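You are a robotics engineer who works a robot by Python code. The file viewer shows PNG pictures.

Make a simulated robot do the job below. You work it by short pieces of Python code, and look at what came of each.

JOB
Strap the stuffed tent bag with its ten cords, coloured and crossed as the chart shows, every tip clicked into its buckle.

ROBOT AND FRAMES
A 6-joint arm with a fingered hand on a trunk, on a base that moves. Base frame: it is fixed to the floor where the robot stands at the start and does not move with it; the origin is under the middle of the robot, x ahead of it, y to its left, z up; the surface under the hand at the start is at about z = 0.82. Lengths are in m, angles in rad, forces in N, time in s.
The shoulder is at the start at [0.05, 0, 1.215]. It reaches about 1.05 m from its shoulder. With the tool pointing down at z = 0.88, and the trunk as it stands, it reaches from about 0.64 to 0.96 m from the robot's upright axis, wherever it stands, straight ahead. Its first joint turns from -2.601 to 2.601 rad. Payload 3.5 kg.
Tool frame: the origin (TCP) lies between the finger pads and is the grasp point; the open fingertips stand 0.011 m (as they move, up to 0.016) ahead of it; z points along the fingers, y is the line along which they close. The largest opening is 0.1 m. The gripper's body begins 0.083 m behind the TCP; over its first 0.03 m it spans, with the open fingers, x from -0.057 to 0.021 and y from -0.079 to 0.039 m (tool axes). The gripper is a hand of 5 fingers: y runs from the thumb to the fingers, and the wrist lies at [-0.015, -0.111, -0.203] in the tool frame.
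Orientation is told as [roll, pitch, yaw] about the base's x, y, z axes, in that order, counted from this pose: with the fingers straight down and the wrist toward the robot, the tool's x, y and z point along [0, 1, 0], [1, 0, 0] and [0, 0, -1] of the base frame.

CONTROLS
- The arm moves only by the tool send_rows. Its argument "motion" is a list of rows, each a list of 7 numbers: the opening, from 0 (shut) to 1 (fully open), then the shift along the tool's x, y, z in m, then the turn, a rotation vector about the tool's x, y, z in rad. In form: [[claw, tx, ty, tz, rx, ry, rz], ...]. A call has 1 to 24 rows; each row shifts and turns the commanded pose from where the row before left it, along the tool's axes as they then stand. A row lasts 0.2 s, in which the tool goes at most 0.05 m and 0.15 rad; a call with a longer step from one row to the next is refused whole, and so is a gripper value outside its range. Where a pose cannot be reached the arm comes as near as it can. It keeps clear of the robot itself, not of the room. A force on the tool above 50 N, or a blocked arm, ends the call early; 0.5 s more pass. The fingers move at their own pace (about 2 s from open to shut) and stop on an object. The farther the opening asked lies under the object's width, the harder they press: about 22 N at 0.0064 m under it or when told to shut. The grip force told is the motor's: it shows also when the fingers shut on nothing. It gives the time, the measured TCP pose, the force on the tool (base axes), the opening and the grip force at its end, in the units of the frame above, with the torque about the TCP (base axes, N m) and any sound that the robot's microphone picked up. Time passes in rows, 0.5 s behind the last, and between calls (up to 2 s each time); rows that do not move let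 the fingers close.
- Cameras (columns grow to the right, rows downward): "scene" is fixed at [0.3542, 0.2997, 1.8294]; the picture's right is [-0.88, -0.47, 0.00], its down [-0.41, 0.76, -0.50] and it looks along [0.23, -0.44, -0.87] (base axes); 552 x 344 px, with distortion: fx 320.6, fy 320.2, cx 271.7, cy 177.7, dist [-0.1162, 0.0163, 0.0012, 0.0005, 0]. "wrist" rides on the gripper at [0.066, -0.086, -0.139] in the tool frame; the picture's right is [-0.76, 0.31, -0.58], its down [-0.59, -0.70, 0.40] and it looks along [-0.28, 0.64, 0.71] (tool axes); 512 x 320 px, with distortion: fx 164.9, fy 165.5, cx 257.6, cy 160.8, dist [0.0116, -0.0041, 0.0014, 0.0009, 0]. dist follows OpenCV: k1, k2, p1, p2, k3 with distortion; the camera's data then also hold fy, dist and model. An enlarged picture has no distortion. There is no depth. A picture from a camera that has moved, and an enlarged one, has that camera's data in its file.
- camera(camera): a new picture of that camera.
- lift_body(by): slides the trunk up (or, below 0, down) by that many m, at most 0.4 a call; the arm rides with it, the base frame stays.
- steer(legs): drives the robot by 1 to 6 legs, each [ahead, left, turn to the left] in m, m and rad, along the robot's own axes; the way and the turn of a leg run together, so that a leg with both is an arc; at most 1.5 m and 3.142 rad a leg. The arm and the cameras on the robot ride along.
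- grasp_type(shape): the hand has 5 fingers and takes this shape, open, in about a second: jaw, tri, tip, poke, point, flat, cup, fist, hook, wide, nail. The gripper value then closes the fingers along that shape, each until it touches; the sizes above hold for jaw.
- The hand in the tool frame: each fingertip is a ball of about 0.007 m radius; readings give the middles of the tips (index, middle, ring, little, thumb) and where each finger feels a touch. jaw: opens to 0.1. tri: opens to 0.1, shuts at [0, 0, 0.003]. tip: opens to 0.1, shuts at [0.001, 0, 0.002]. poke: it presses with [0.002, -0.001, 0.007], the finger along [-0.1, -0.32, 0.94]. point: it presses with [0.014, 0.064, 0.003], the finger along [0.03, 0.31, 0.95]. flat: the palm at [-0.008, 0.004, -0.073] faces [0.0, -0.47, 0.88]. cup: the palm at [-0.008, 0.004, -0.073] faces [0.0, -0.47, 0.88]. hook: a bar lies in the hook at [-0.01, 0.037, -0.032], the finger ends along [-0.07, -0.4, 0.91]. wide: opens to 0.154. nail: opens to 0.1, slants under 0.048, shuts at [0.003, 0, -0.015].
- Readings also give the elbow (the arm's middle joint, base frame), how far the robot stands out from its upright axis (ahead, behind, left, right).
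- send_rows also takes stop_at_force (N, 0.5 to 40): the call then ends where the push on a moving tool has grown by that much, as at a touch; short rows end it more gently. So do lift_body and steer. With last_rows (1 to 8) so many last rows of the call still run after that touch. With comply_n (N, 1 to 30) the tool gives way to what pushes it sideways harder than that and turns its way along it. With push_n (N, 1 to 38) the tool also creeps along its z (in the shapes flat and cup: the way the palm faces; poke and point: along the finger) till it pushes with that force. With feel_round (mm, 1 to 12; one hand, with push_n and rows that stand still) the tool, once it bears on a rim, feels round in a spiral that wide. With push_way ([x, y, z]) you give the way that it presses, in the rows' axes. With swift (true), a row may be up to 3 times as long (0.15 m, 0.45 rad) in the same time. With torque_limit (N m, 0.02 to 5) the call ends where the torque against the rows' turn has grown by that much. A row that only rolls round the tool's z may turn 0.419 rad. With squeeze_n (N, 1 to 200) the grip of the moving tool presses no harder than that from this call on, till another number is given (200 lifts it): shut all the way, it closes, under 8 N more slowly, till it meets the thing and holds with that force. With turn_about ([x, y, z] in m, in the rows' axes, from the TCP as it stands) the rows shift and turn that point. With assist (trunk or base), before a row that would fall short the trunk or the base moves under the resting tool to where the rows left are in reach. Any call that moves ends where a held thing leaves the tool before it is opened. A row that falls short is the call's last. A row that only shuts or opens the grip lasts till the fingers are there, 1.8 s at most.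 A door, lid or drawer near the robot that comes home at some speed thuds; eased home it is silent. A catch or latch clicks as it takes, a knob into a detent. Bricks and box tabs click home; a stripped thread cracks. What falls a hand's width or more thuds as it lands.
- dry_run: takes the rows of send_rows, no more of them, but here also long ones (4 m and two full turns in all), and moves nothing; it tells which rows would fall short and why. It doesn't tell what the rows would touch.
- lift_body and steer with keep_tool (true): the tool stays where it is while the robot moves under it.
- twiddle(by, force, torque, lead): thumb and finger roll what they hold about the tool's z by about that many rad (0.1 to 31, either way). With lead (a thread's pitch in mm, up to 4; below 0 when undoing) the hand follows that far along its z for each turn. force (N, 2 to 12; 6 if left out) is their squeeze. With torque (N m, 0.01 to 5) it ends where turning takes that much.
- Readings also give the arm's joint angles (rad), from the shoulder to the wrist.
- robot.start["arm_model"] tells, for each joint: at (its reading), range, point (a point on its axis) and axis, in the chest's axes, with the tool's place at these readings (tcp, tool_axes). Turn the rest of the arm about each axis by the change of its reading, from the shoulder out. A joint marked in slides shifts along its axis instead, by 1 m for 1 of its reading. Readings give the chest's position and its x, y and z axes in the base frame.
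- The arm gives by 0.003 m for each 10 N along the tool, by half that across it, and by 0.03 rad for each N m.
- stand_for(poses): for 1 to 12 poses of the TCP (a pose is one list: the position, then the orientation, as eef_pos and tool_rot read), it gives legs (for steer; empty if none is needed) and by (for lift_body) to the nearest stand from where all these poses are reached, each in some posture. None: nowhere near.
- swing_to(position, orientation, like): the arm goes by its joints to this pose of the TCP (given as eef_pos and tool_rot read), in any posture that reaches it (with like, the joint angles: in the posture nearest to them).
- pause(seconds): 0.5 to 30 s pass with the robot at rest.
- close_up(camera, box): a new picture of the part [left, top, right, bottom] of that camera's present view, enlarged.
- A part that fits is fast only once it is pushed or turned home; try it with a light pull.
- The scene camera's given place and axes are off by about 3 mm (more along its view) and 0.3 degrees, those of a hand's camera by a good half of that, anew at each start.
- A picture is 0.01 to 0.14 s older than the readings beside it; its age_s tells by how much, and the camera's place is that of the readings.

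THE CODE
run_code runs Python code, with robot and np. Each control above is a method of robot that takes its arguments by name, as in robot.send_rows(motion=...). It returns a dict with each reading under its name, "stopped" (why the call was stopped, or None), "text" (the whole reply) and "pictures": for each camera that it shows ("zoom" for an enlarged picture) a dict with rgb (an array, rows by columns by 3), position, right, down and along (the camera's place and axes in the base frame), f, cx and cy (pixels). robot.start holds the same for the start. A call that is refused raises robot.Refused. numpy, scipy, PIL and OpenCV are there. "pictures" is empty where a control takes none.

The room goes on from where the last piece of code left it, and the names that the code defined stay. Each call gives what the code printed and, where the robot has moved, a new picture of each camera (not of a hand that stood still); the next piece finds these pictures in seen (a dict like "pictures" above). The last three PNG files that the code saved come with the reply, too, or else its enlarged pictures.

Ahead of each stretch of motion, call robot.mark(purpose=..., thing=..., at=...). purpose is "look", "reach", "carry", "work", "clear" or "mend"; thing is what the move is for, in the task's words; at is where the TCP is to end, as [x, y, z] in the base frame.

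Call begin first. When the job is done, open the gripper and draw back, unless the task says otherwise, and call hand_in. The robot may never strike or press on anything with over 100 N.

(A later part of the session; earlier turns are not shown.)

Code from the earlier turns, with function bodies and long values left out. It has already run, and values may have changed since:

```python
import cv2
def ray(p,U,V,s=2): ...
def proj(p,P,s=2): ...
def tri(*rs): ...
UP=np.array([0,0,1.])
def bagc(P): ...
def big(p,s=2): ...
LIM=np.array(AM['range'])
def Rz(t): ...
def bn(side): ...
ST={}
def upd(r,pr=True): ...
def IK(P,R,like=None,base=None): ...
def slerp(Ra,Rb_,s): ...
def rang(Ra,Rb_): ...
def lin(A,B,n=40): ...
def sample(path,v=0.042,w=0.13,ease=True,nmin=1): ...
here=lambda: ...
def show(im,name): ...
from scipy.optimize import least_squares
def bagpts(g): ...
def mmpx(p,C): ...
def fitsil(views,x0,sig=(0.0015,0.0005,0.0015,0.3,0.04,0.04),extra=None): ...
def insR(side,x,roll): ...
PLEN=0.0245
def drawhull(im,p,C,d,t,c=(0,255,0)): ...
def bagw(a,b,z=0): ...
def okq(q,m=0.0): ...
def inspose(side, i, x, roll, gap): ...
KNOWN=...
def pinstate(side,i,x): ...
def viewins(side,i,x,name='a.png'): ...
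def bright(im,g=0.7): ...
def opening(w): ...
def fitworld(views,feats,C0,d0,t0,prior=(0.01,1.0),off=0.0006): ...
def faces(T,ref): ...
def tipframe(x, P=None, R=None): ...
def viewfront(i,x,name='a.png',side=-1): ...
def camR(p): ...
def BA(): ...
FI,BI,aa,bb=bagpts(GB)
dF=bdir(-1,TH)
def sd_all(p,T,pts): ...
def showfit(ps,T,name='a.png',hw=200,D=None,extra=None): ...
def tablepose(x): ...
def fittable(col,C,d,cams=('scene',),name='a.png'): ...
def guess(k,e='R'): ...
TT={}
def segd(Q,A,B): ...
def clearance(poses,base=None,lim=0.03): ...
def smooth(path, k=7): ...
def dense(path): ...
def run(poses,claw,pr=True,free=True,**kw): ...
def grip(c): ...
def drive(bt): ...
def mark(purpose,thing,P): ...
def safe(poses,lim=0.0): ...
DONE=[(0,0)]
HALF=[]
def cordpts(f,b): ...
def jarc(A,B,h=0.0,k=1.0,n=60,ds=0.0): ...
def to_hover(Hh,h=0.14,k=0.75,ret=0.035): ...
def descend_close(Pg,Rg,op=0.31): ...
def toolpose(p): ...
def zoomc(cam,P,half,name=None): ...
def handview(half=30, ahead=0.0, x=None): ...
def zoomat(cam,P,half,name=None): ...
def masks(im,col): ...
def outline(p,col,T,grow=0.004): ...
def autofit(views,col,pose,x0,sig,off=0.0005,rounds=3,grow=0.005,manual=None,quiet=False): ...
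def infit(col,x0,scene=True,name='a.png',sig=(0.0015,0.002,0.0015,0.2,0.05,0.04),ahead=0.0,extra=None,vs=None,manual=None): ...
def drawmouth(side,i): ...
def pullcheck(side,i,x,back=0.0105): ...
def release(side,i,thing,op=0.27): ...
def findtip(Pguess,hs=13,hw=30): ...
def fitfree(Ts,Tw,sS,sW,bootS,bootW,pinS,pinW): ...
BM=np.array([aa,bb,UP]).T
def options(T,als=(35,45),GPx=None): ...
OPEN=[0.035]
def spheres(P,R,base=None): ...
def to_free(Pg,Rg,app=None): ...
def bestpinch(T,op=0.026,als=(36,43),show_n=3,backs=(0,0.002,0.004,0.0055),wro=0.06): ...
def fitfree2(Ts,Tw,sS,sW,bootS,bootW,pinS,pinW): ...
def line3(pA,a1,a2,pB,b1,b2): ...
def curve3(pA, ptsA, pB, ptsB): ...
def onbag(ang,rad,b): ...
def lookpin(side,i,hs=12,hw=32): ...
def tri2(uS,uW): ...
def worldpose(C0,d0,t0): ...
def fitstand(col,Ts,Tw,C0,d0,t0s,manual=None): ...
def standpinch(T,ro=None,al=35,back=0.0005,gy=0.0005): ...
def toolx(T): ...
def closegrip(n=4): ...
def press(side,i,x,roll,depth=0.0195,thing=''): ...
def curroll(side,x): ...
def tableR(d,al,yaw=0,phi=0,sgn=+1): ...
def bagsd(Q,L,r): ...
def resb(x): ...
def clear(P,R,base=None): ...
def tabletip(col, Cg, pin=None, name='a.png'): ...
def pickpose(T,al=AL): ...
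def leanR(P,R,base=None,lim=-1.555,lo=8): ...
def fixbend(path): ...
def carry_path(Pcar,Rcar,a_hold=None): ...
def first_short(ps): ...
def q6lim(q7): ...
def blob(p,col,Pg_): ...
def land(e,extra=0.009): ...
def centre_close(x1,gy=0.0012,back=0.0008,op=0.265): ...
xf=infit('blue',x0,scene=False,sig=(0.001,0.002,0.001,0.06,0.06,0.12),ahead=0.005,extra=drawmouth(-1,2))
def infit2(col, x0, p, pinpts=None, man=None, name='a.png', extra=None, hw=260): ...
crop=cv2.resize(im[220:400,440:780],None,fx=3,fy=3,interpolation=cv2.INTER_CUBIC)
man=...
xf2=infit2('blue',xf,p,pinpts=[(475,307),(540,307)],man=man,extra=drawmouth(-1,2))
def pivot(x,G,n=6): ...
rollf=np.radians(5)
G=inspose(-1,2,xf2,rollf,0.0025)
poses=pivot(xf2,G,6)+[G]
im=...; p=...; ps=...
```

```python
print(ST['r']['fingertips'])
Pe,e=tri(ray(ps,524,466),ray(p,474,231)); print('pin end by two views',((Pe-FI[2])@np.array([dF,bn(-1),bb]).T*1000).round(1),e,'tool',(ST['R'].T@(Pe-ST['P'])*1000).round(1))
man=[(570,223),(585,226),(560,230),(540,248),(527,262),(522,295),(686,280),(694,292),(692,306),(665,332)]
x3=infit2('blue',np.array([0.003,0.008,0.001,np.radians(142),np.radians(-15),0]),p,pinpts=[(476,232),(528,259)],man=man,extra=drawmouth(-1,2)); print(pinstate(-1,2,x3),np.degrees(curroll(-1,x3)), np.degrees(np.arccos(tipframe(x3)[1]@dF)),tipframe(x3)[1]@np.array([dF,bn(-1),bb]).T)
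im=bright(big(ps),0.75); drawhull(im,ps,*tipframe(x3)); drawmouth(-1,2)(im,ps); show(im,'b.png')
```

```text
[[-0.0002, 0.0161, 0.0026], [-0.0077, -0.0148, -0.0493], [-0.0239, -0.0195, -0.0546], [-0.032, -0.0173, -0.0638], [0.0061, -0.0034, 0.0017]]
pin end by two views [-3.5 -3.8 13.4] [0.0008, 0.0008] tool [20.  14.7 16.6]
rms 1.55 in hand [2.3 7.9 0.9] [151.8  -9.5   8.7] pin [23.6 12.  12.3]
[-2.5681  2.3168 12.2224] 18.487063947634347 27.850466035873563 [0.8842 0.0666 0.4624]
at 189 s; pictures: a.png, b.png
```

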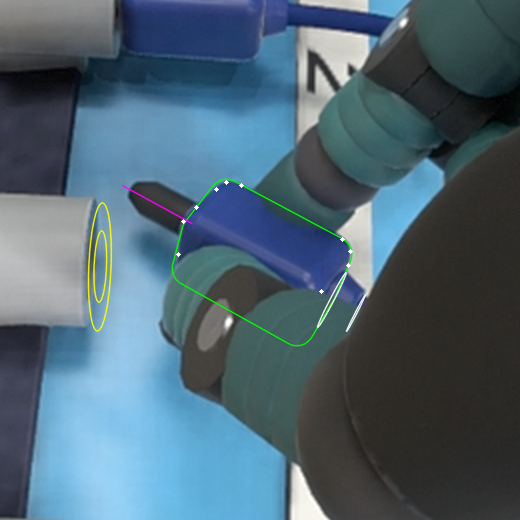

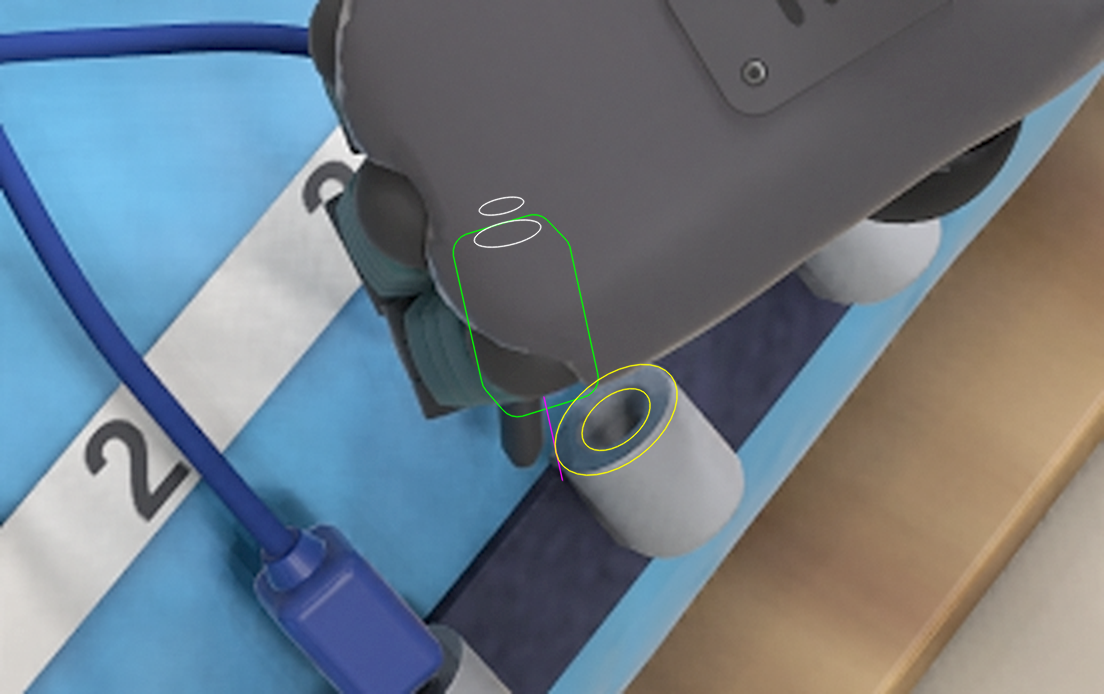

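```python
x3=np.array([0.002,0.0085,0.0013,np.radians(139.7),np.radians(-15),0.0]); c,d,_=tipframe(x3,np.zeros(3),np.eye(3)); x3[:3]=np.array([0.0200,0.0147,0.0166])-d*PLEN; print(x3[:3]*1000,pinstate(-1,2,x3),np.degrees(curroll(-1,x3)))
x4=x3.copy(); x4[4]=np.radians(-10); c,d,_=tipframe(x4,np.zeros(3),np.eye(3)); x4[:3]=np.array([0.0200,0.0147,0.0166])-d*PLEN
rollf=np.radians(6)
G=inspose(-1,2,x4,rollf,0.003); P0,Rc=ST['cmd']; e=np.array([0.0200,0.0147,0.0166]); E0=P0+Rc@e; E1=G[0]+G[1]@e
poses=[(E0+(E1-E0)*s-dF*0.0015*np.sin(np.pi*s)-slerp(Rc,G[1],s)@e,slerp(Rc,G[1],s)) for s in(0.15,0.4,0.65,0.88,1,1)]
OPEN[0]=0.026; clearance([inspose(-1,2,x4,rollf,-0.013)]); print(IK(*inspose(-1,2,x4,rollf,-0.0195)))
if safe(poses,-0.001):
    mark('mend','blue tip into line with front buckle 3',G[0]); r=run(poses,0)
    print(r['touch'])
    p=handview(45,0.012,x3); im=bright(big(p),0.75); im2=im.copy(); drawhull(im2,p,*tipframe(x3)); drawmouth(-1,2)(im2,p); show(np.vstack([im[100:540],im2[100:540]]),'a.png')
    ps=zoomc('scene',FI[2]-dF*0.015,16); im=bright(big(ps),0.75); drawhull(im,ps,*tipframe(x3)); drawmouth(-1,2)(im,ps); show(im,'b.png'); print(pinstate(-1,2,x3))
```

```text
[1.9513 8.3589 1.2936] [-3.4858 -3.7383 13.4465] 13.90602040122104
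clear {'bag': (6, 'itip', 0), 'buckle': (3, 'itip', 0), 'blocks': (11, 'imid', 0), 'cords': (16, 'ring', 0)}
[-0.0131  1.5336  0.      0.0735  0.4467 -1.2218 -1.6876]
n 6 bad [] min [ 1.5    0.035  0.442 -1.255 -1.674] max [ 1.569  0.084  0.677 -0.978 -1.575] maxstep 0.09
clear {'bag': (10, 'itip', 0), 'buckle': (15, 'ttip', 0), 'blocks': (17, 'imid', 4), 'cords': (18, 'imid', 4)}
t 191.1 P [-0.0637  0.1055  1.0003] F [-0.3 -0.4 -0.4] ff 21.9 q [ 0.086  0.443 -1.255 -1.672] err [-0.3  0.5  0.8] 0.004 touch [True, False, False, False, True] []
[[0.0008, 0.0138, 0.0028], None, None, None, [-0.0002, 0.0006, 0.0022]]
[-3.2447  0.2487  0.2297]
at 191 s; pictures: scene, wrist, a.png, b.png
```

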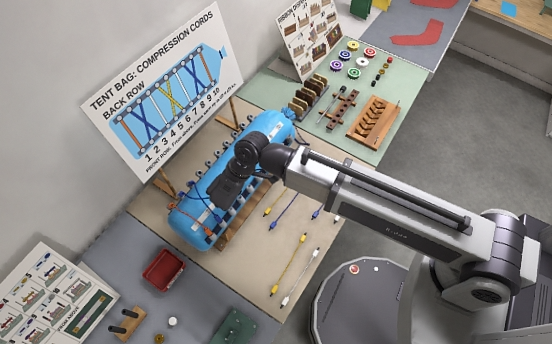

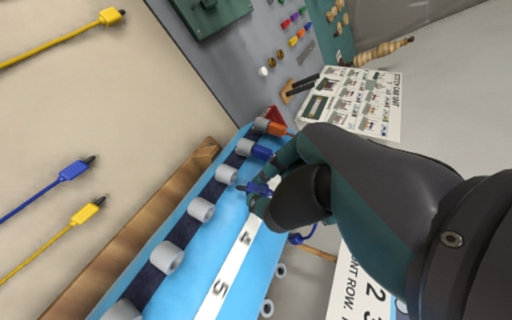

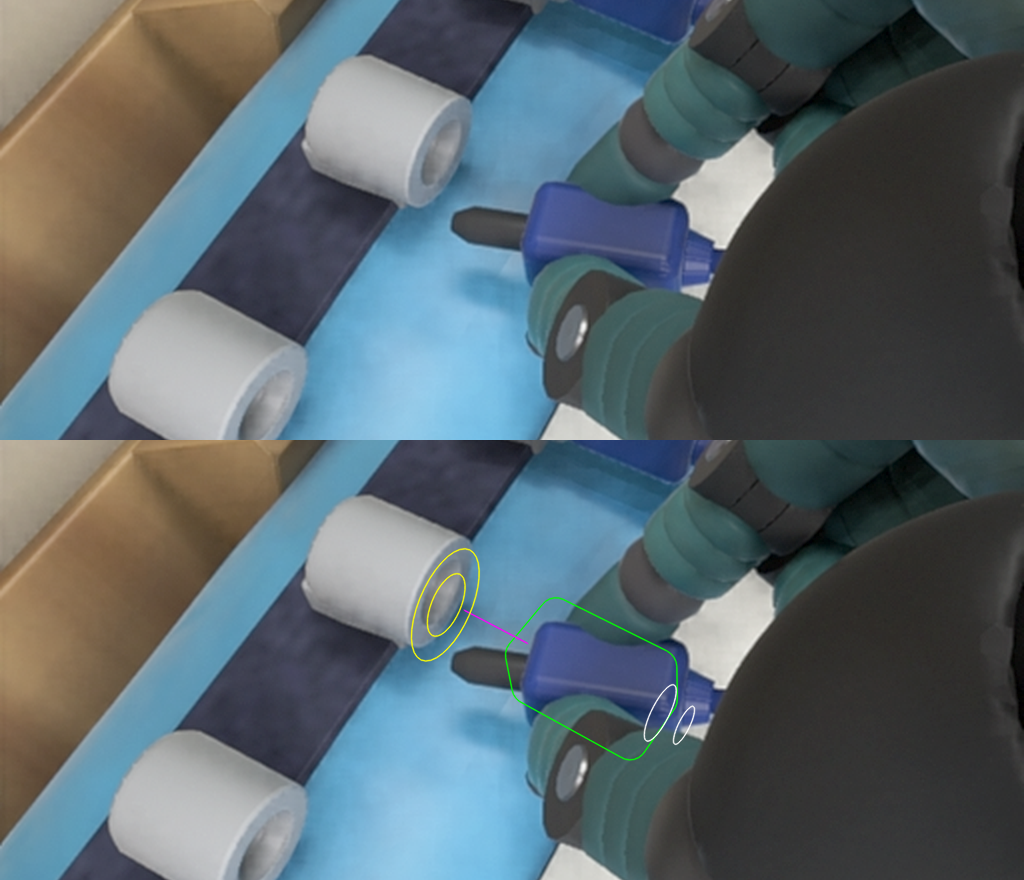

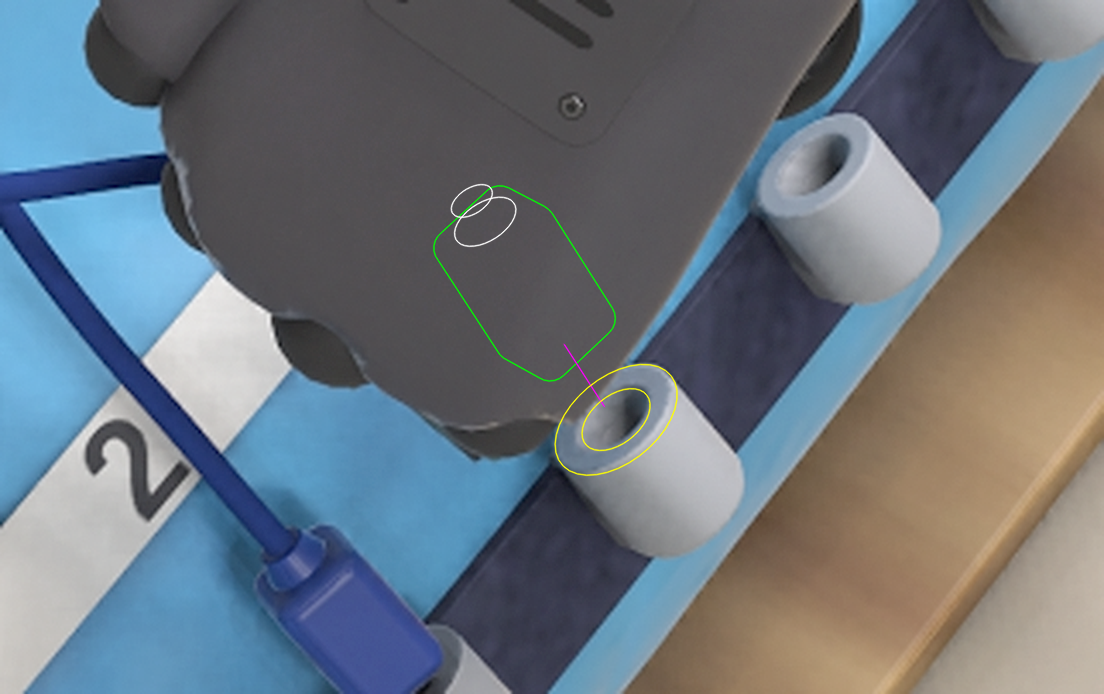

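```python
for k in range(4):
    r=robot.pause(seconds=0.5); ST['r']=r; print(r['time_s'],r['fingertips'][0],r['fingertips'][4],r['touch'][0],r['touch'][4],r['finger_force'])
p=handview(45,0.012,x3); im=bright(big(p),0.75); show(im,'a.png')
```

```text
191.6 [0.0022, 0.0157, 0.0028] [-0.0022, -0.004, 0.002] [0.0008, 0.0138, 0.003] [0.0001, 0.0001, 0.0016] 22.2
192.2 [0.0022, 0.0157, 0.0028] [0.0005, -0.0054, 0.0019] [0.0011, 0.0139, 0.0031] [0.0, -0.0001, 0.0015] 22.3
192.7 [0.0022, 0.0157, 0.0028] [0.0013, -0.004, 0.0019] [0.0026, 0.0142, 0.0028] [0.0015, -0.0002, 0.0017] 22.1
193.4 [0.0022, 0.015, 0.0026] [0.0013, -0.004, 0.0019] [0.0018, 0.0141, 0.0028] [0.0009, -0.0006, 0.0023] 22.4
at 193 s; pictures: scene, wrist, a.png
```

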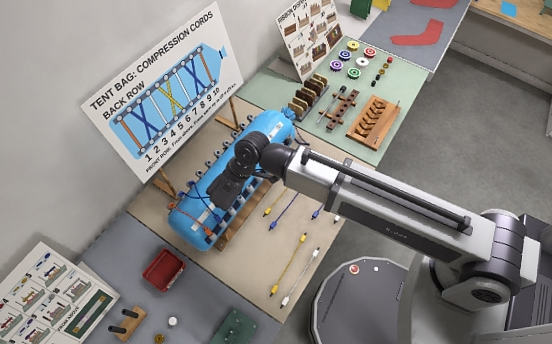

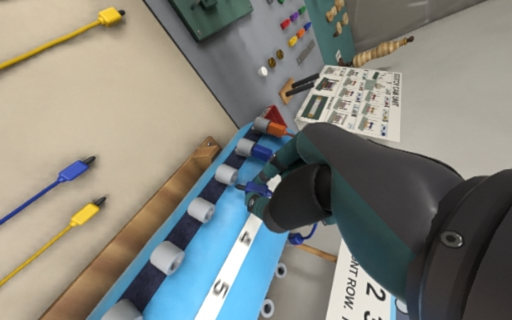

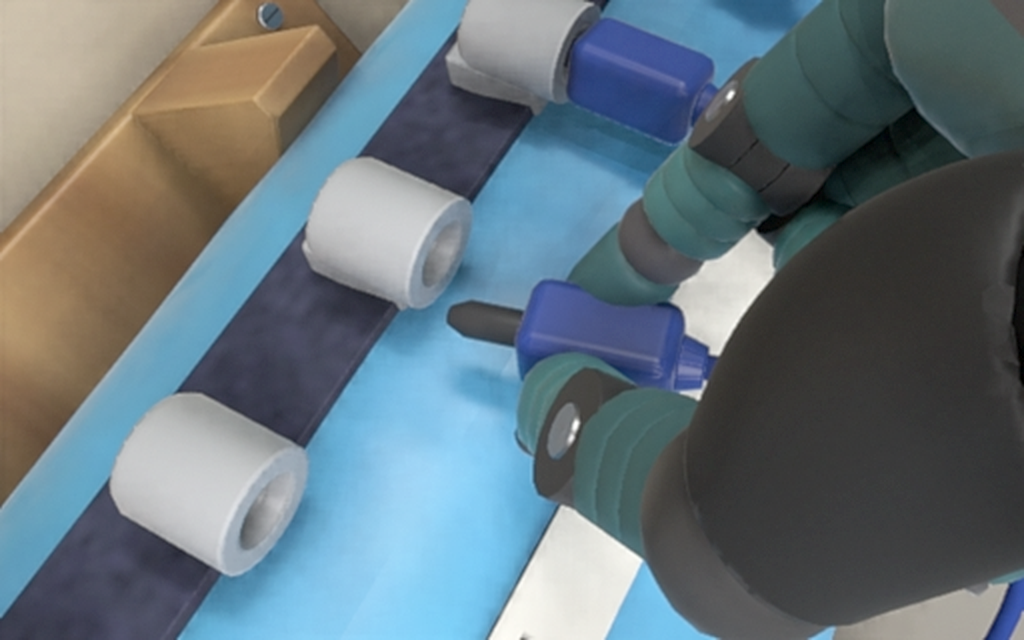

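```python
r=robot.pause(seconds=0.6); ST['r']=r; print(r['time_s'],r['fingertips'][0],r['fingertips'][4],r['touch'][0],r['touch'][4],r['finger_force'])
p=handview(45,0.012,x3); im=bright(big(p),0.6); show(cv2.resize(im[240:420,420:760],None,fx=3,fy=3,interpolation=cv2.INTER_CUBIC),'b.png')
x5=infit('blue',np.array([0.0008,0.007,0.001,np.radians(140),np.radians(3),0]),scene=False,sig=(0.002,0.0006,0.002,0.06,0.06,0.05),vs=[p],extra=drawmouth(-1,2)); print(pinstate(-1,2,x5),np.degrees(curroll(-1,x5)))
```

```text
194.0 [0.0022, 0.015, 0.0026] [0.0013, -0.004, 0.0019] [0.0024, 0.0141, 0.0034] [0.0011, 0.0003, 0.0023] 22.3
fit rms 3.22 pts [(68, 37)] off [-0.  0.]
in hand [-0.1  9.7  1.7] [141.8   1.  -29.4] pin [19.2  9.3 16.9]
[-4.6008  0.0581 -5.1021] -22.6973330086151
at 194 s; pictures: scene, wrist, b.png, a.png
```

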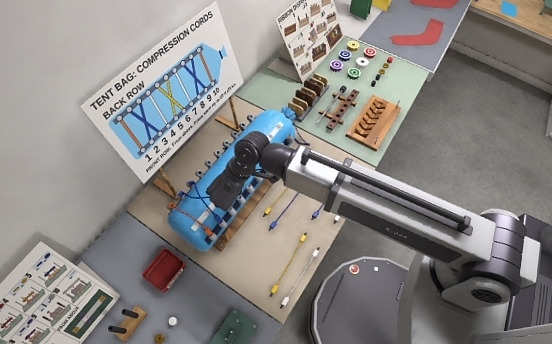

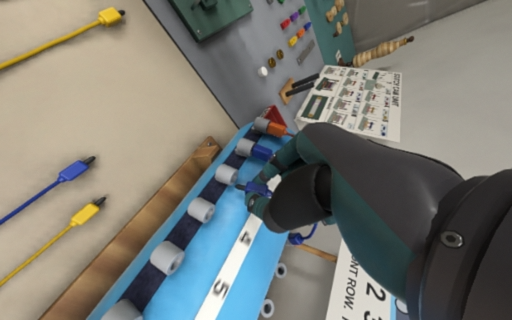

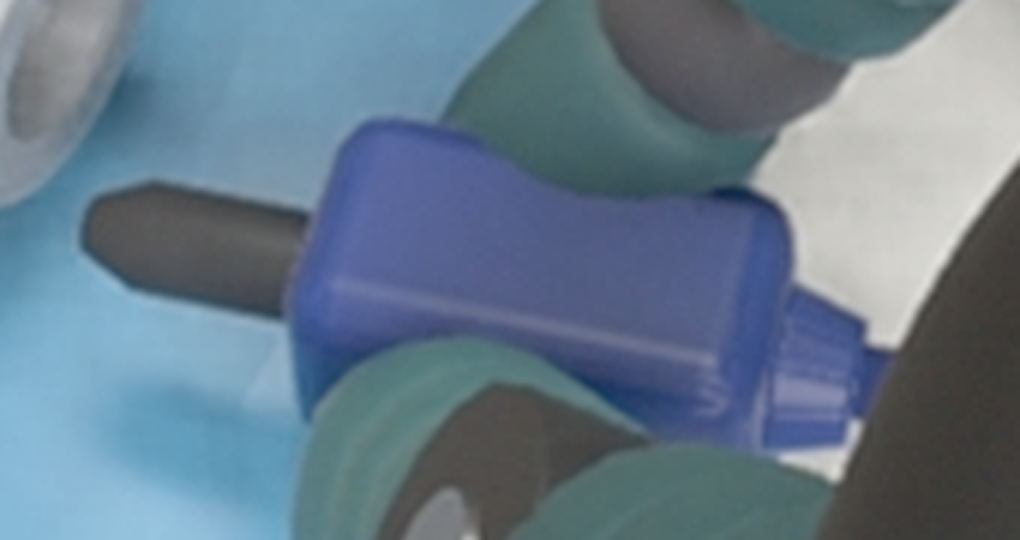

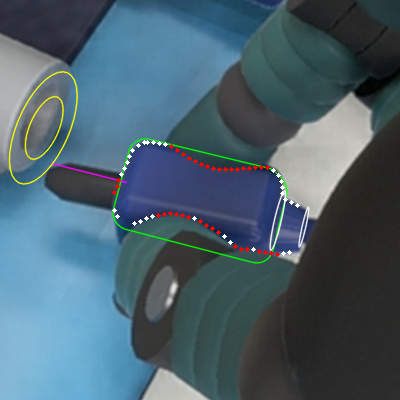

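```python
cc=lambda L,o=(420,240),s=3:[(o[0]+u/s,o[1]+v/s) for u,v in L]
man=cc([(348,142),(380,119),(430,124),(740,188),(778,208),(793,260),(325,190),(300,265),(288,310),(296,390),(303,418),(765,440)])
x5=infit2('blue',np.array([0.0008,0.007,0.001,np.radians(140),np.radians(3),0]),p,pinpts=cc([(84,228),(295,266)]),man=man,extra=drawmouth(-1,2)); print(pinstate(-1,2,x5),np.degrees(curroll(-1,x5)),tipframe(x5)[1]@np.array([dF,bn(-1),bb]).T)
```

```text
rms 0.67 in hand [0.1 7.5 0.6] [143.3   5.   -0.7] pin [19.7  5.3 15.2]
[-6.0205  2.0915 -8.6493] 5.962005855670628 [ 0.9643  0.0892 -0.2493]
at 194 s; pictures: a.png
```

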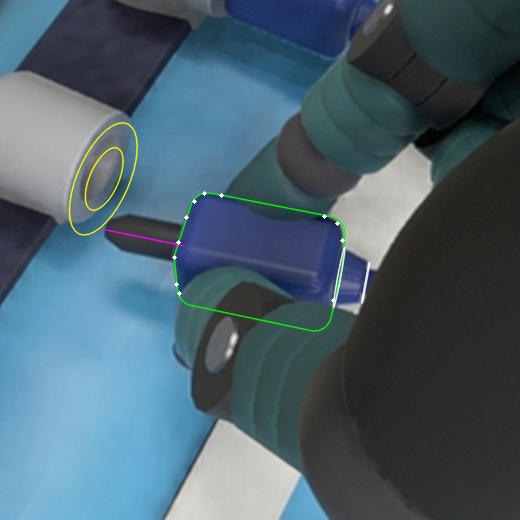

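```python
x5=np.array([0.0001,0.0075,0.0009,np.radians(142),np.radians(4.5),0])
G=inspose(-1,2,x5,rollf,0.003); P0,Rc=ST['cmd']
poses=[(P0+(G[0]-P0)*s,slerp(Rc,G[1],s)) for s in(0.12,0.35,0.62,0.85,0.97,1)]
OPEN[0]=0.028; clearance([inspose(-1,2,x5,rollf,-0.013)]); print(IK(*inspose(-1,2,x5,rollf,-0.0195)))
if safe(poses,-0.001):
    mark('carry','blue tip into line with front buckle 3',G[0]); r=run(poses,0)
    print(r['touch'],pinstate(-1,2,x5))
    p=handview(45,0.012,x5); im=bright(big(p),0.75); im2=im.copy(); drawhull(im2,p,*tipframe(x5)); drawmouth(-1,2)(im2,p); show(np.vstack([im[100:540],im2[100:540]]),'a.png')
```

```text
clear {'bag': (7, 'itip', 0), 'buckle': (4, 'ttip', 0), 'blocks': (13, 'imid', 0), 'cords': (19, 'imid', 0)}
[ 0.045   1.4821  0.      0.0459  0.6726 -1.0806 -1.7187]
n 6 bad [] min [ 1.52   0.056  0.468 -1.237 -1.693] max [ 1.565  0.08   0.661 -1.111 -1.673] maxstep 0.06
clear {'bag': (11, 'itip', 0), 'buckle': (18, 'ttip', 5), 'blocks': (17, 'imid', 0), 'cords': (18, 'imid', 0)}
t 195.5 P [-0.0667  0.1067  0.9963] F [-0.1  0.5  0.4] ff 22.2 q [ 0.056  0.658 -1.112 -1.695] err [-1.  -0.7 -0.4] 0.001 touch [True, False, False, False, True] []
[[0.0024, 0.0143, 0.0036], None, None, None, [0.0003, -0.0008, 0.0021]] [-2.6791  0.2569 -0.3386]
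at 196 s; pictures: scene, wrist, a.png
```

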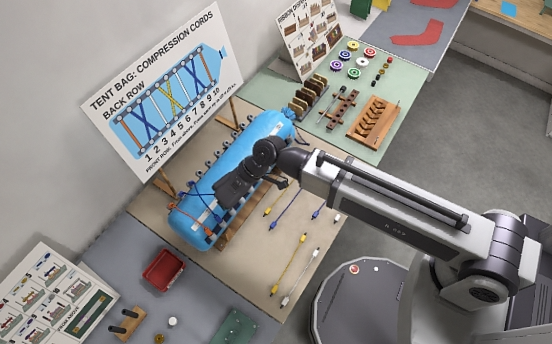

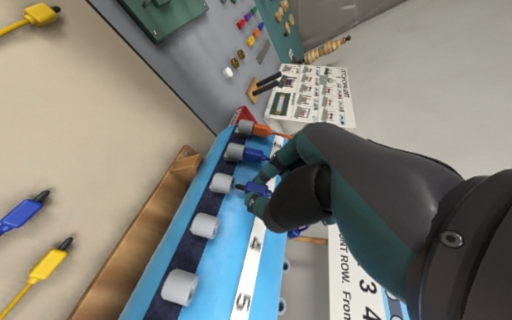

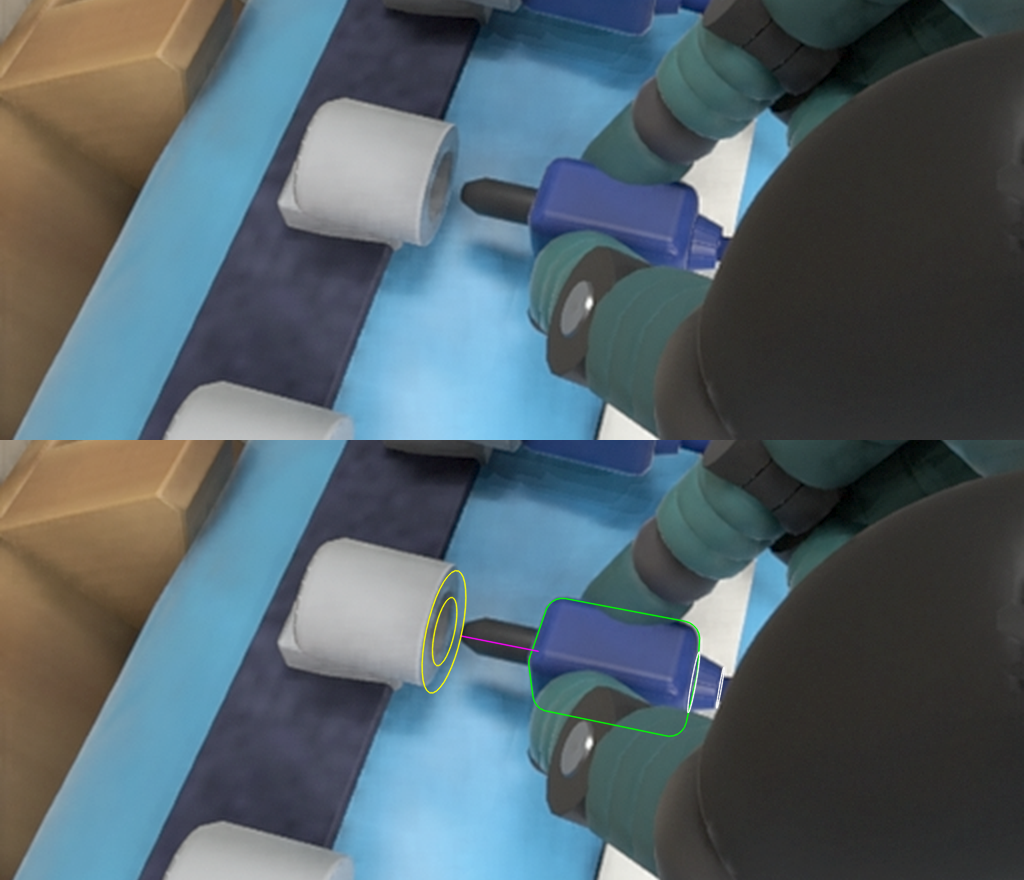

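```python
r=press(-1,2,x5,rollf,thing='blue')
if 'snap' in str(r.get('heard')):
    f=pullcheck(-1,2,x5,0.011)
p=handview(45,0.012,x5); show(bright(big(p),0.75),'a.png')
```

```text
t 197.6 P [-0.0767  0.1078  0.982 ] F [ 5.93 -0.17 10.55] ff 22.4 q [ 0.045  0.674 -1.08  -1.717] err [0.3 0.3 4.8] 0.008 touch [True, False, False, False, True] ['heard: snap']
pin [15.1  1.9  0.3] F [-12.1   0.2   0.4]
pull: pin [11.   0.  -1.9] F [ 8.  -0.8 -0.1] None
at 199 s; pictures: scene, wrist, a.png
```

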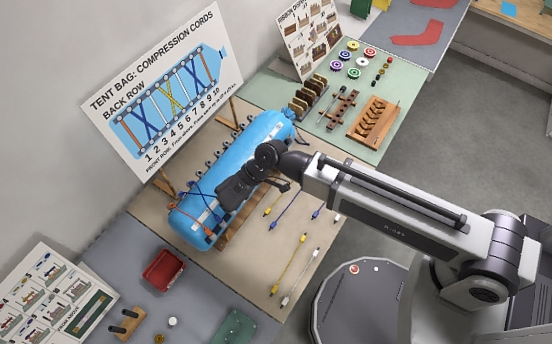

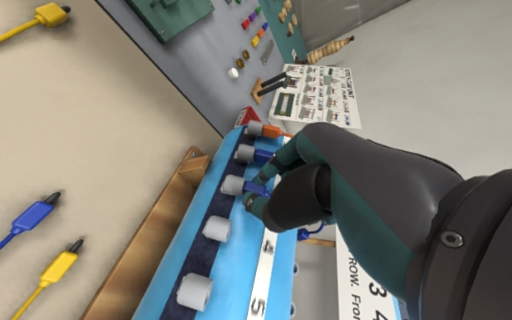

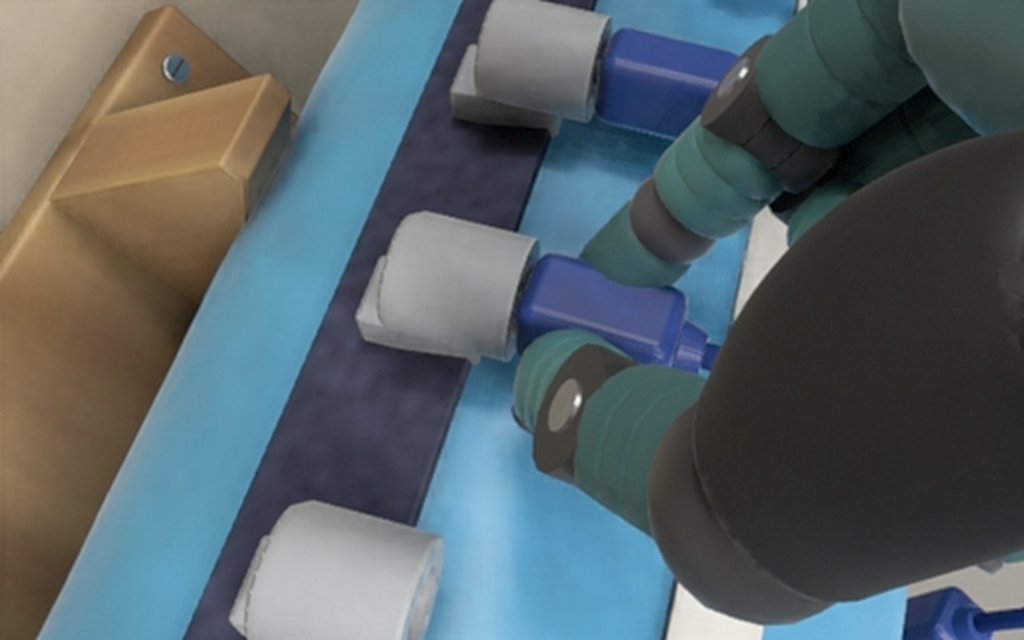

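```python
release(-1,2,'blue',op=0.34); HALF.clear(); DONE.append((2,1))
print({k:(bagc(v[0]).round(3),(v[1]@BM).round(2)) for k,v in TT.items()})
print(BM, bagw(0,0,0))
def B(a,b): w=bagw(a,b,0); return (w[0],w[1],ST['base'][2])
q0=np.array([0,1.2,0,0.1,0.5,-1.0,-0.5])
for ib,name in((3,'W'),(5,'Y'),(4,'Y'),(6,'W'),(8,'B'),(7,'B')):
    b=0.207-0.046*ib
    for k in TT:
        if k[0]!=name: continue
        Pg,Rg=pickpose(TT[k]); out=[]
        for a_,db in((-0.725,-0.19),(-0.78,-0.19),(-0.85,-0.19),(-0.725,-0.27),(-0.78,-0.27)):
            q=IK(Pg,Rg,like=q0,base=B(a_,b+db)); out.append((round(q[3],3),okq(q)))
        print(ib+1,k,out)
xn=np.array([0.0008,0.002,0.004,np.radians(50),0,0])
for a_,db in((-0.70,-0.19),(-0.725,-0.19),(-0.78,-0.19),(-0.85,-0.19),(-0.725,-0.27),(-0.78,-0.27),(-0.725,-0.1)):
    for rd in(9,22):
        q=IK(*inspose(1,3,xn,np.radians(rd),-0.0195),like=np.array([0,1.55,0,0.3,0.7,-1.5,-1.3]),base=B(a_,0.069+db)); print(a_,db,rd,q.round(3),okq(q))
print(LIM)
```

```text
t 201.8 P [-0.0734  0.1068  0.9852] F [-0.44  0.2  -0.26] ff 0.0 q [ 0.051  0.661 -1.096 -1.712] err [-1.9 -0.6 -1.5] 0.009 touch [] []
{'B3': (array([-0.223,  0.029,  0.828]), array([-0.41, -0.91,  0.  ])), 'B1': (array([-0.187, -0.149,  0.828]), array([-0.03, -1.  ,  0.  ])), 'B2': (array([-0.29 , -0.26 ,  0.828]), array([-0.04, -1.  ,  0.  ])), 'Y1': (array([-0.144, -0.181,  0.828]), array([-0.05, -1.  ,  0.  ])), 'Y2': (array([-0.285,  0.024,  0.828]), array([ 0.09, -1.  ,  0.  ])), 'W1': (array([-0.343, -0.28 ,  0.828]), array([ 0.02, -1.  ,  0.  ])), 'W2': (array([-0.345,  0.045,  0.828]), array([ 0.01, -1.  ,  0.  ]))}
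[[ 0.9951  0.0988  0.    ]
 [-0.0988  0.9951  0.    ]
 [ 0.      0.      1.    ]] [ 0.7118 -0.1084  0.    ]
4 W1 [(np.float64(-0.153), False), (np.float64(-0.114), False), (np.float64(-0.059), False), (np.float64(-0.148), False), (np.float64(-0.11), False)]
4 W2 [(np.float64(-0.031), False), (np.float64(-0.002), False), (np.float64(0.041), np.True_), (np.float64(0.027), np.True_), (np.float64(0.053), np.True_)]
6 Y1 [(np.float64(0.044), np.True_), (np.float64(0.09), np.True_), (np.float64(0.151), np.True_), (np.float64(0.077), np.True_), (np.float64(0.12), np.True_)]
6 Y2 [(np.float64(0.035), np.True_), (np.float64(0.065), np.True_), (np.float64(0.109), np.True_), (np.float64(0.095), np.True_), (np.float64(0.122), np.True_)]
5 Y1 [(np.float64(0.031), np.True_), (np.float64(0.078), np.True_), (np.float64(0.139), np.True_), (np.float64(0.057), np.True_), (np.float64(0.102), np.True_)]
5 Y2 [(np.float64(0.003), np.True_), (np.float64(0.035), np.True_), (np.float64(0.082), np.True_), (np.float64(0.059), np.True_), (np.float64(0.089), np.True_)]
7 W1 [(np.float64(-0.133), False), (np.float64(-0.096), False), (np.float64(-0.043), False), (np.float64(-0.098), False), (np.float64(-0.064), False)]
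7 W2 [(np.float64(0.072), np.True_), (np.float64(0.097), np.True_), (np.float64(0.133), np.True_), (np.float64(0.139), np.True_), (np.float64(0.16), np.True_)]
9 B3 [(np.float64(0.252), np.True_), (np.float64(0.284), np.True_), (np.float64(0.329), np.True_), (np.float64(0.314), np.True_), (np.float64(0.344), False)]
9 B1 [(np.float64(0.09), np.True_), (np.float64(0.128), np.True_), (np.float64(0.18), np.True_), (np.float64(0.142), np.True_), (np.float64(0.177), np.True_)]
9 B2 [(np.float64(-0.04), False), (np.float64(-0.002), False), (np.float64(0.049), np.True_), (np.float64(0.008), np.True_), (np.float64(0.042), np.True_)]
8 B3 [(np.float64(0.218), np.True_), (np.float64(0.252), np.True_), (np.float64(0.298), np.True_), (np.float64(0.278), np.True_), (np.float64(0.309), np.True_)]
8 B1 [(np.float64(0.063), np.True_), (np.float64(0.103), np.True_), (np.float64(0.157), np.True_), (np.float64(0.111), np.True_), (np.float64(0.148), np.True_)]
8 B2 [(np.float64(-0.062), False), (np.float64(-0.024), False), (np.float64(0.03), np.True_), (np.float64(-0.02), False), (np.float64(0.015), np.True_)]
-0.7 -0.19 9 [ 0.032  1.508  0.     0.286  0.745 -1.532 -1.354] True
-0.7 -0.19 22 [ 0.064  1.483  0.     0.257  0.862 -1.398 -1.267] True
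-0.725 -0.19 9 [ 0.035  1.51   0.     0.311  0.745 -1.535 -1.354] True
-0.725 -0.19 22 [ 0.065  1.486  0.     0.282  0.861 -1.401 -1.265] True
-0.78 -0.19 9 [ 0.039  1.514  0.     0.366  0.745 -1.541 -1.354] False
-0.78 -0.19 22 [ 0.067  1.492  0.     0.337  0.861 -1.406 -1.263] False
-0.85 -0.19 9 [ 0.043  1.519  0.     0.436  0.745 -1.547 -1.355] False
-0.85 -0.19 22 [ 0.069  1.498  0.     0.407  0.86  -1.412 -1.259] False
-0.725 -0.27 9 [-0.066  1.511  0.     0.32   0.746 -1.468 -1.28 ] True
-0.725 -0.27 22 [-0.04   1.487  0.     0.289  0.855 -1.322 -1.195] True
-0.78 -0.27 9 [-0.055  1.515  0.     0.374  0.746 -1.477 -1.285] False
-0.78 -0.27 22 [-0.031  1.492  0.     0.343  0.855 -1.333 -1.197] False
-0.725 -0.1 9 [ 0.149  1.51   0.     0.311  0.738 -1.612 -1.438] True
-0.725 -0.1 22 [ 0.183  1.486  0.     0.285  0.861 -1.49  -1.343] True
[[-2.5656  2.5656]
 [ 0.6632  2.4085]
 [ 0.      0.    ]
 [ 0.      0.3316]
 [-2.8623  2.8623]
 [-2.0071  2.0071]
 [-3.002   3.002 ]]
at 202 s; pictures: scene, wrist
```

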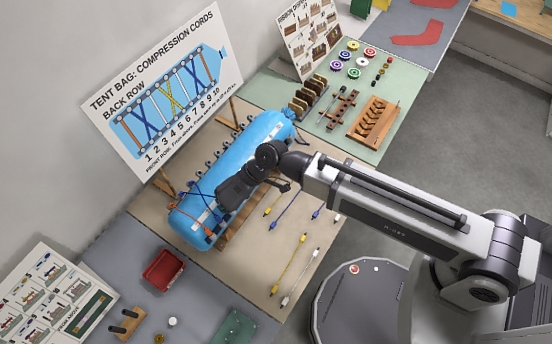

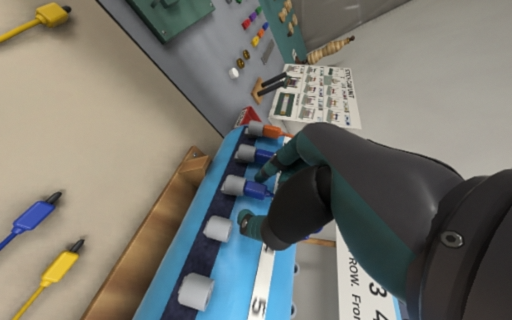

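```python
ims=[]
for k in('W2','Y2','Y1'):
    p=zoomc('scene',TT[k][0],9); im=big(p); drawhull(im,p,*TT[k]); u,v=proj(p,TT[k][0]).astype(int); ims.append(im[v-220:v+220,u-220:u+220])
show(np.hstack(ims),'a.png')
bt=B(-0.725,-0.20); sh=np.r_[np.array(bt[:2])-ST['base'][:2],0]
T=TT['W2']; Pg,Rg=pickpose(T); Hh=(Pg-Rg[:,2]*0.02+UP*0.02,Rg)
OPEN[0]=0.032
poses=to_hover((Hh[0]-sh,Rg)); print(safe(poses,0.003))
print(clearance([(Hh[0]-sh*s,Rg) for s in np.linspace(0,1,8)]))
for P,R in poses: print(bagc(P).round(3),end=' ')
```

```text
n 18 bad [] min [ 1.143  0.023 -0.968 -1.578 -1.687] max [ 1.594  0.043  0.655 -1.117  0.979] maxstep 0.2
clear {'bag': (23, 'itip', 0), 'buckle': (18, 'ttip', 0), 'blocks': (3, 'itip', 0), 'cords': (9, 'itip', 0)}
True
clear {}
0.034563425781976805
[-0.079  0.108  1.001] [-0.096  0.125  1.021] [-0.117  0.147  1.017] [-0.138  0.165  1.006] [-0.16   0.18   0.994] [-0.182  0.192  0.981] [-0.203  0.201  0.966] [-0.223  0.209  0.952] [-0.243  0.214  0.938] [-0.262  0.218  0.924] [-0.279  0.221  0.911] [-0.295  0.223  0.899] [-0.308  0.224  0.889] [-0.32   0.225  0.88 ] [-0.33   0.226  0.873] [-0.338  0.228  0.868] [-0.343  0.23   0.866] [-0.345  0.231  0.865]
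at 202 s; pictures: scene, wrist, a.png
```

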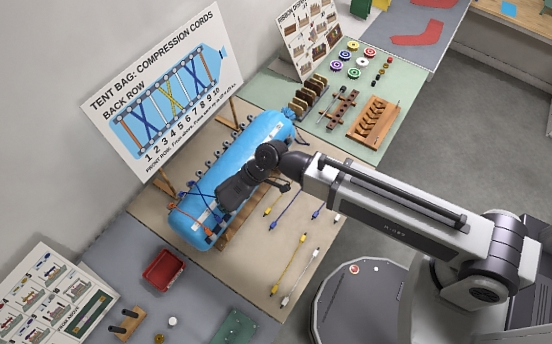

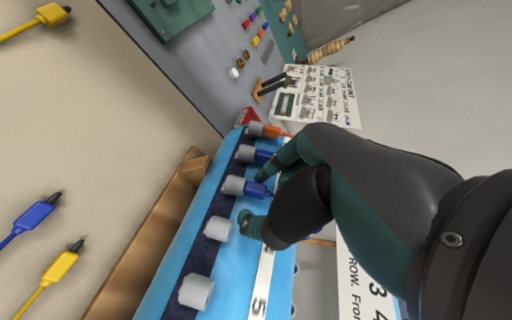

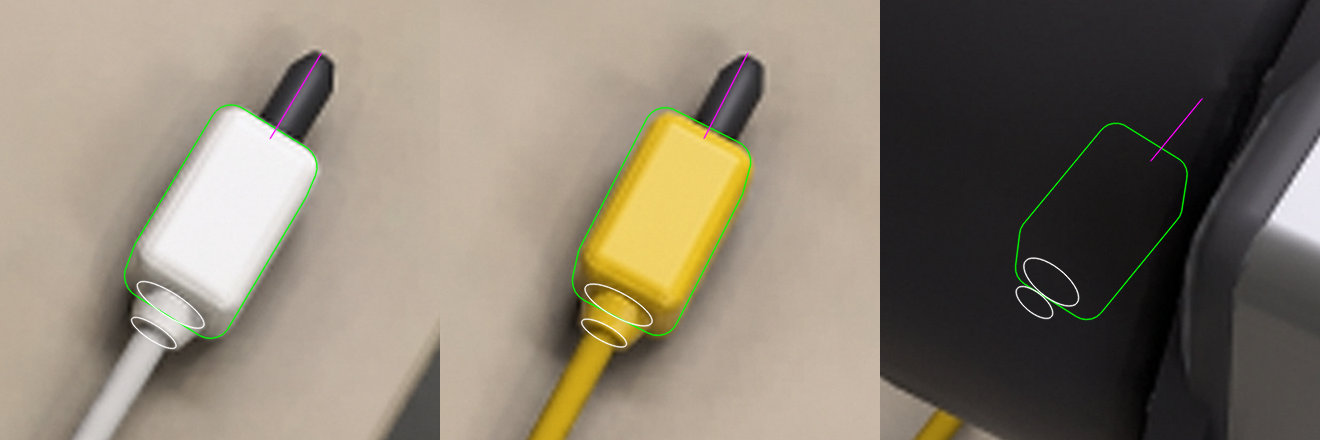

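```python
def slide(bt):
    bx,by,bh=ST['base']; d=Rz(-bh)[:2,:2]@(np.array(bt[:2])-[bx,by]); P0=ST['P'].copy()
    r=upd(robot.steer(legs=[[float(d[0]),float(d[1]),0.0]],keep_tool=True),False); ST['cmd']=here()
    print('t',r['time_s'],'base',bagc(np.r_[ST['base'][:2],0])[:2],ST['base'][2],'moved',((ST['P']-P0)*1000).round(1),'stop',r['stopped'],[l[:150] for l in r['text'].split('\n') if l.split(':')[0] not in KNOWN]); return r
P0,Rc=ST['cmd']; A=(P0-Rc[:,2]*0.045+Rc[:,1]*0.002,Rc)
poses=sample(lin((P0,Rc),A),v=0.02); print(safe(poses,0))
for s in(0,0.5,1):
    b_=tuple(np.array(ST['base'])*(1-s)+np.array(bt)*s); print(IK(*A,base=b_).round(3)); clearance([A],base=b_)
run(poses,0.31)
mark('reach','white cord for buckles 4',Hh[0])
slide(bt)
```

```text
n 4 bad [] min [ 1.514  0.032  0.639 -1.153 -1.698] max [ 1.579  0.047  0.66  -1.106 -1.648] maxstep 0.03
clear {'bag': (15, 'itip', 0), 'buckle': (11, 'ttip', 0), 'blocks': (0, 'itip', 0), 'cords': (8, 'itip', 0)}
False
[ 0.037  1.579  0.     0.032  0.639 -1.153 -1.648]
clear {'blocks': (28, 'itip', 0), 'cords': (29, 'itip', 0)}
[-0.125  1.579  0.     0.044  0.571 -1.061 -1.5  ]
clear {'blocks': (28, 'itip', 0), 'cords': (29, 'itip', 0)}
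[-0.275  1.578  0.     0.07   0.491 -0.984 -1.348]
clear {'blocks': (28, 'itip', 0), 'cords': (29, 'itip', 0)}
t 203.1 P [-0.0884  0.1115  1.0286] F [-0.4 -0.3 -0.6] ff 0.0 q [ 0.035  0.641 -1.161 -1.648] err [0.6 0.6 0.8] 0.005 touch [] []
t 207.1 base [-0.7246 -0.1977] -0.0001999999973333334 moved [-0.2  2.1  0.8] stop None []
at 207 s; pictures: scene, wrist
```

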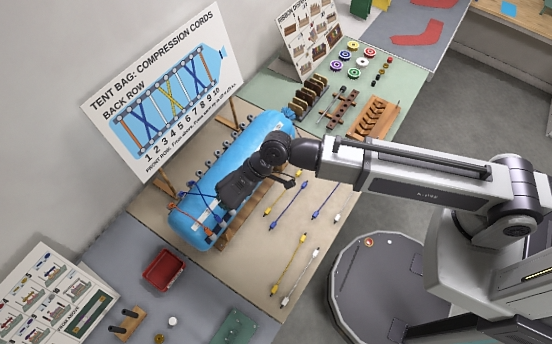

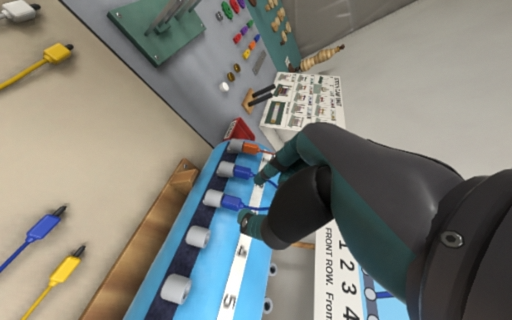

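```python
Hh=(Pg-Rg[:,2]*0.012+UP*0.014,Rg)
poses=sample(smooth(dense(jarc(ST['cmd'],Hh,0.14,0.9)),5),v=0.035,w=0.14); OPEN[0]=0.031
if safe(poses,0.003):
    mark('reach','white cord for buckles 4',Pg); run(poses,0.31)
    p=handview(45); im=bright(big(p),0.9); drawhull(im,p,*T); show(im,'a.png')
```

```text
n 15 bad [] min [ 1.118  0.021 -0.972 -1.558 -1.243] max [ 1.588  0.067  0.429 -1.015  0.995] maxstep 0.2
clear {'table': (23, 'itip', 14)}
t 210.5 P [-0.346   0.0544  0.8546] F [-0.8 -0.4  0.2] ff 0.0 q [ 0.021 -0.97  -1.555  0.988] err [-0.5 -1.6  1. ] 0.002 touch [] []
at 210 s; pictures: scene, wrist, a.png
```

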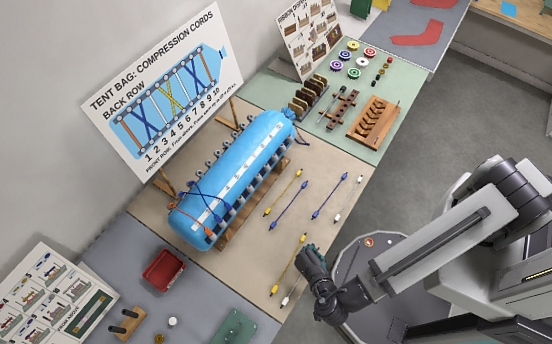

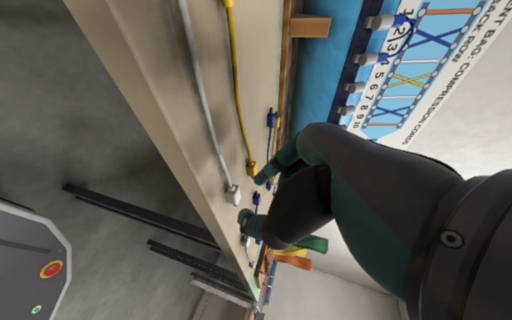

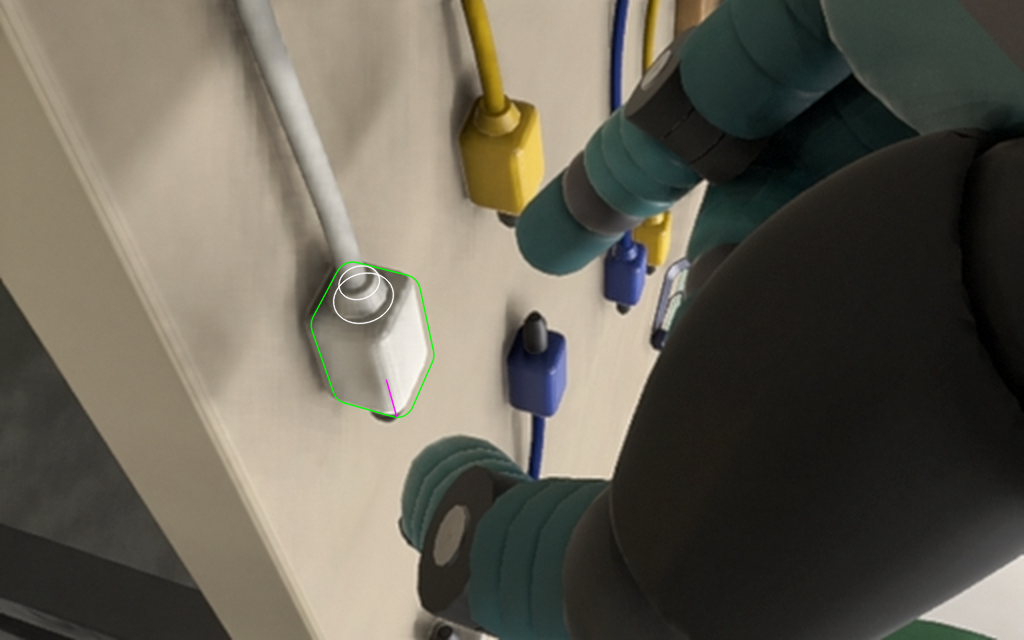

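```python
def pick(Pg,Rg,op=0.31):
    P0,Rc=ST['cmd']; poses=[(P0+(Pg-P0)*s,slerp(Rc,Rg,min(1,1.5*s))) for s in(0.3,0.65,0.88,0.97,1,1)]
    r=run(poses+[(Pg,Rg)]*4,[op]*6+[0]*4,free=False); t=r.get('touch'); print(t and (t[0],t[4]), r['fingertips'][0], r['fingertips'][4]); return r
r=pick(Pg,Rg)
x0=toolx(T); print(x0[:3]*1000,np.degrees(x0[3:]))
p=handview(30); im=bright(big(p),0.9); im2=im.copy(); drawhull(im2,p,*tipframe(x0)); show(np.hstack([im[100:600,250:750],im2[100:600,250:750]]),'a.png')
```

```text
t 214.2 P [-0.3446  0.046   0.8325] F [0.08 0.22 0.33] ff 21.7 q [ 0.024 -0.979 -1.522  1.021] err [ 1.  -0.9  0.6] 0.003 touch [True, False, False, False, True] []
([0.0009, 0.0075, 0.003], [-0.0006, -0.0063, 0.0028]) [0.0013, 0.0129, 0.003] [-0.0006, -0.0107, 0.0016]
[ 2.9004 -0.0694  3.5457] [50.0764 -0.0664 -0.1146]
at 214 s; pictures: scene, wrist, a.png
```

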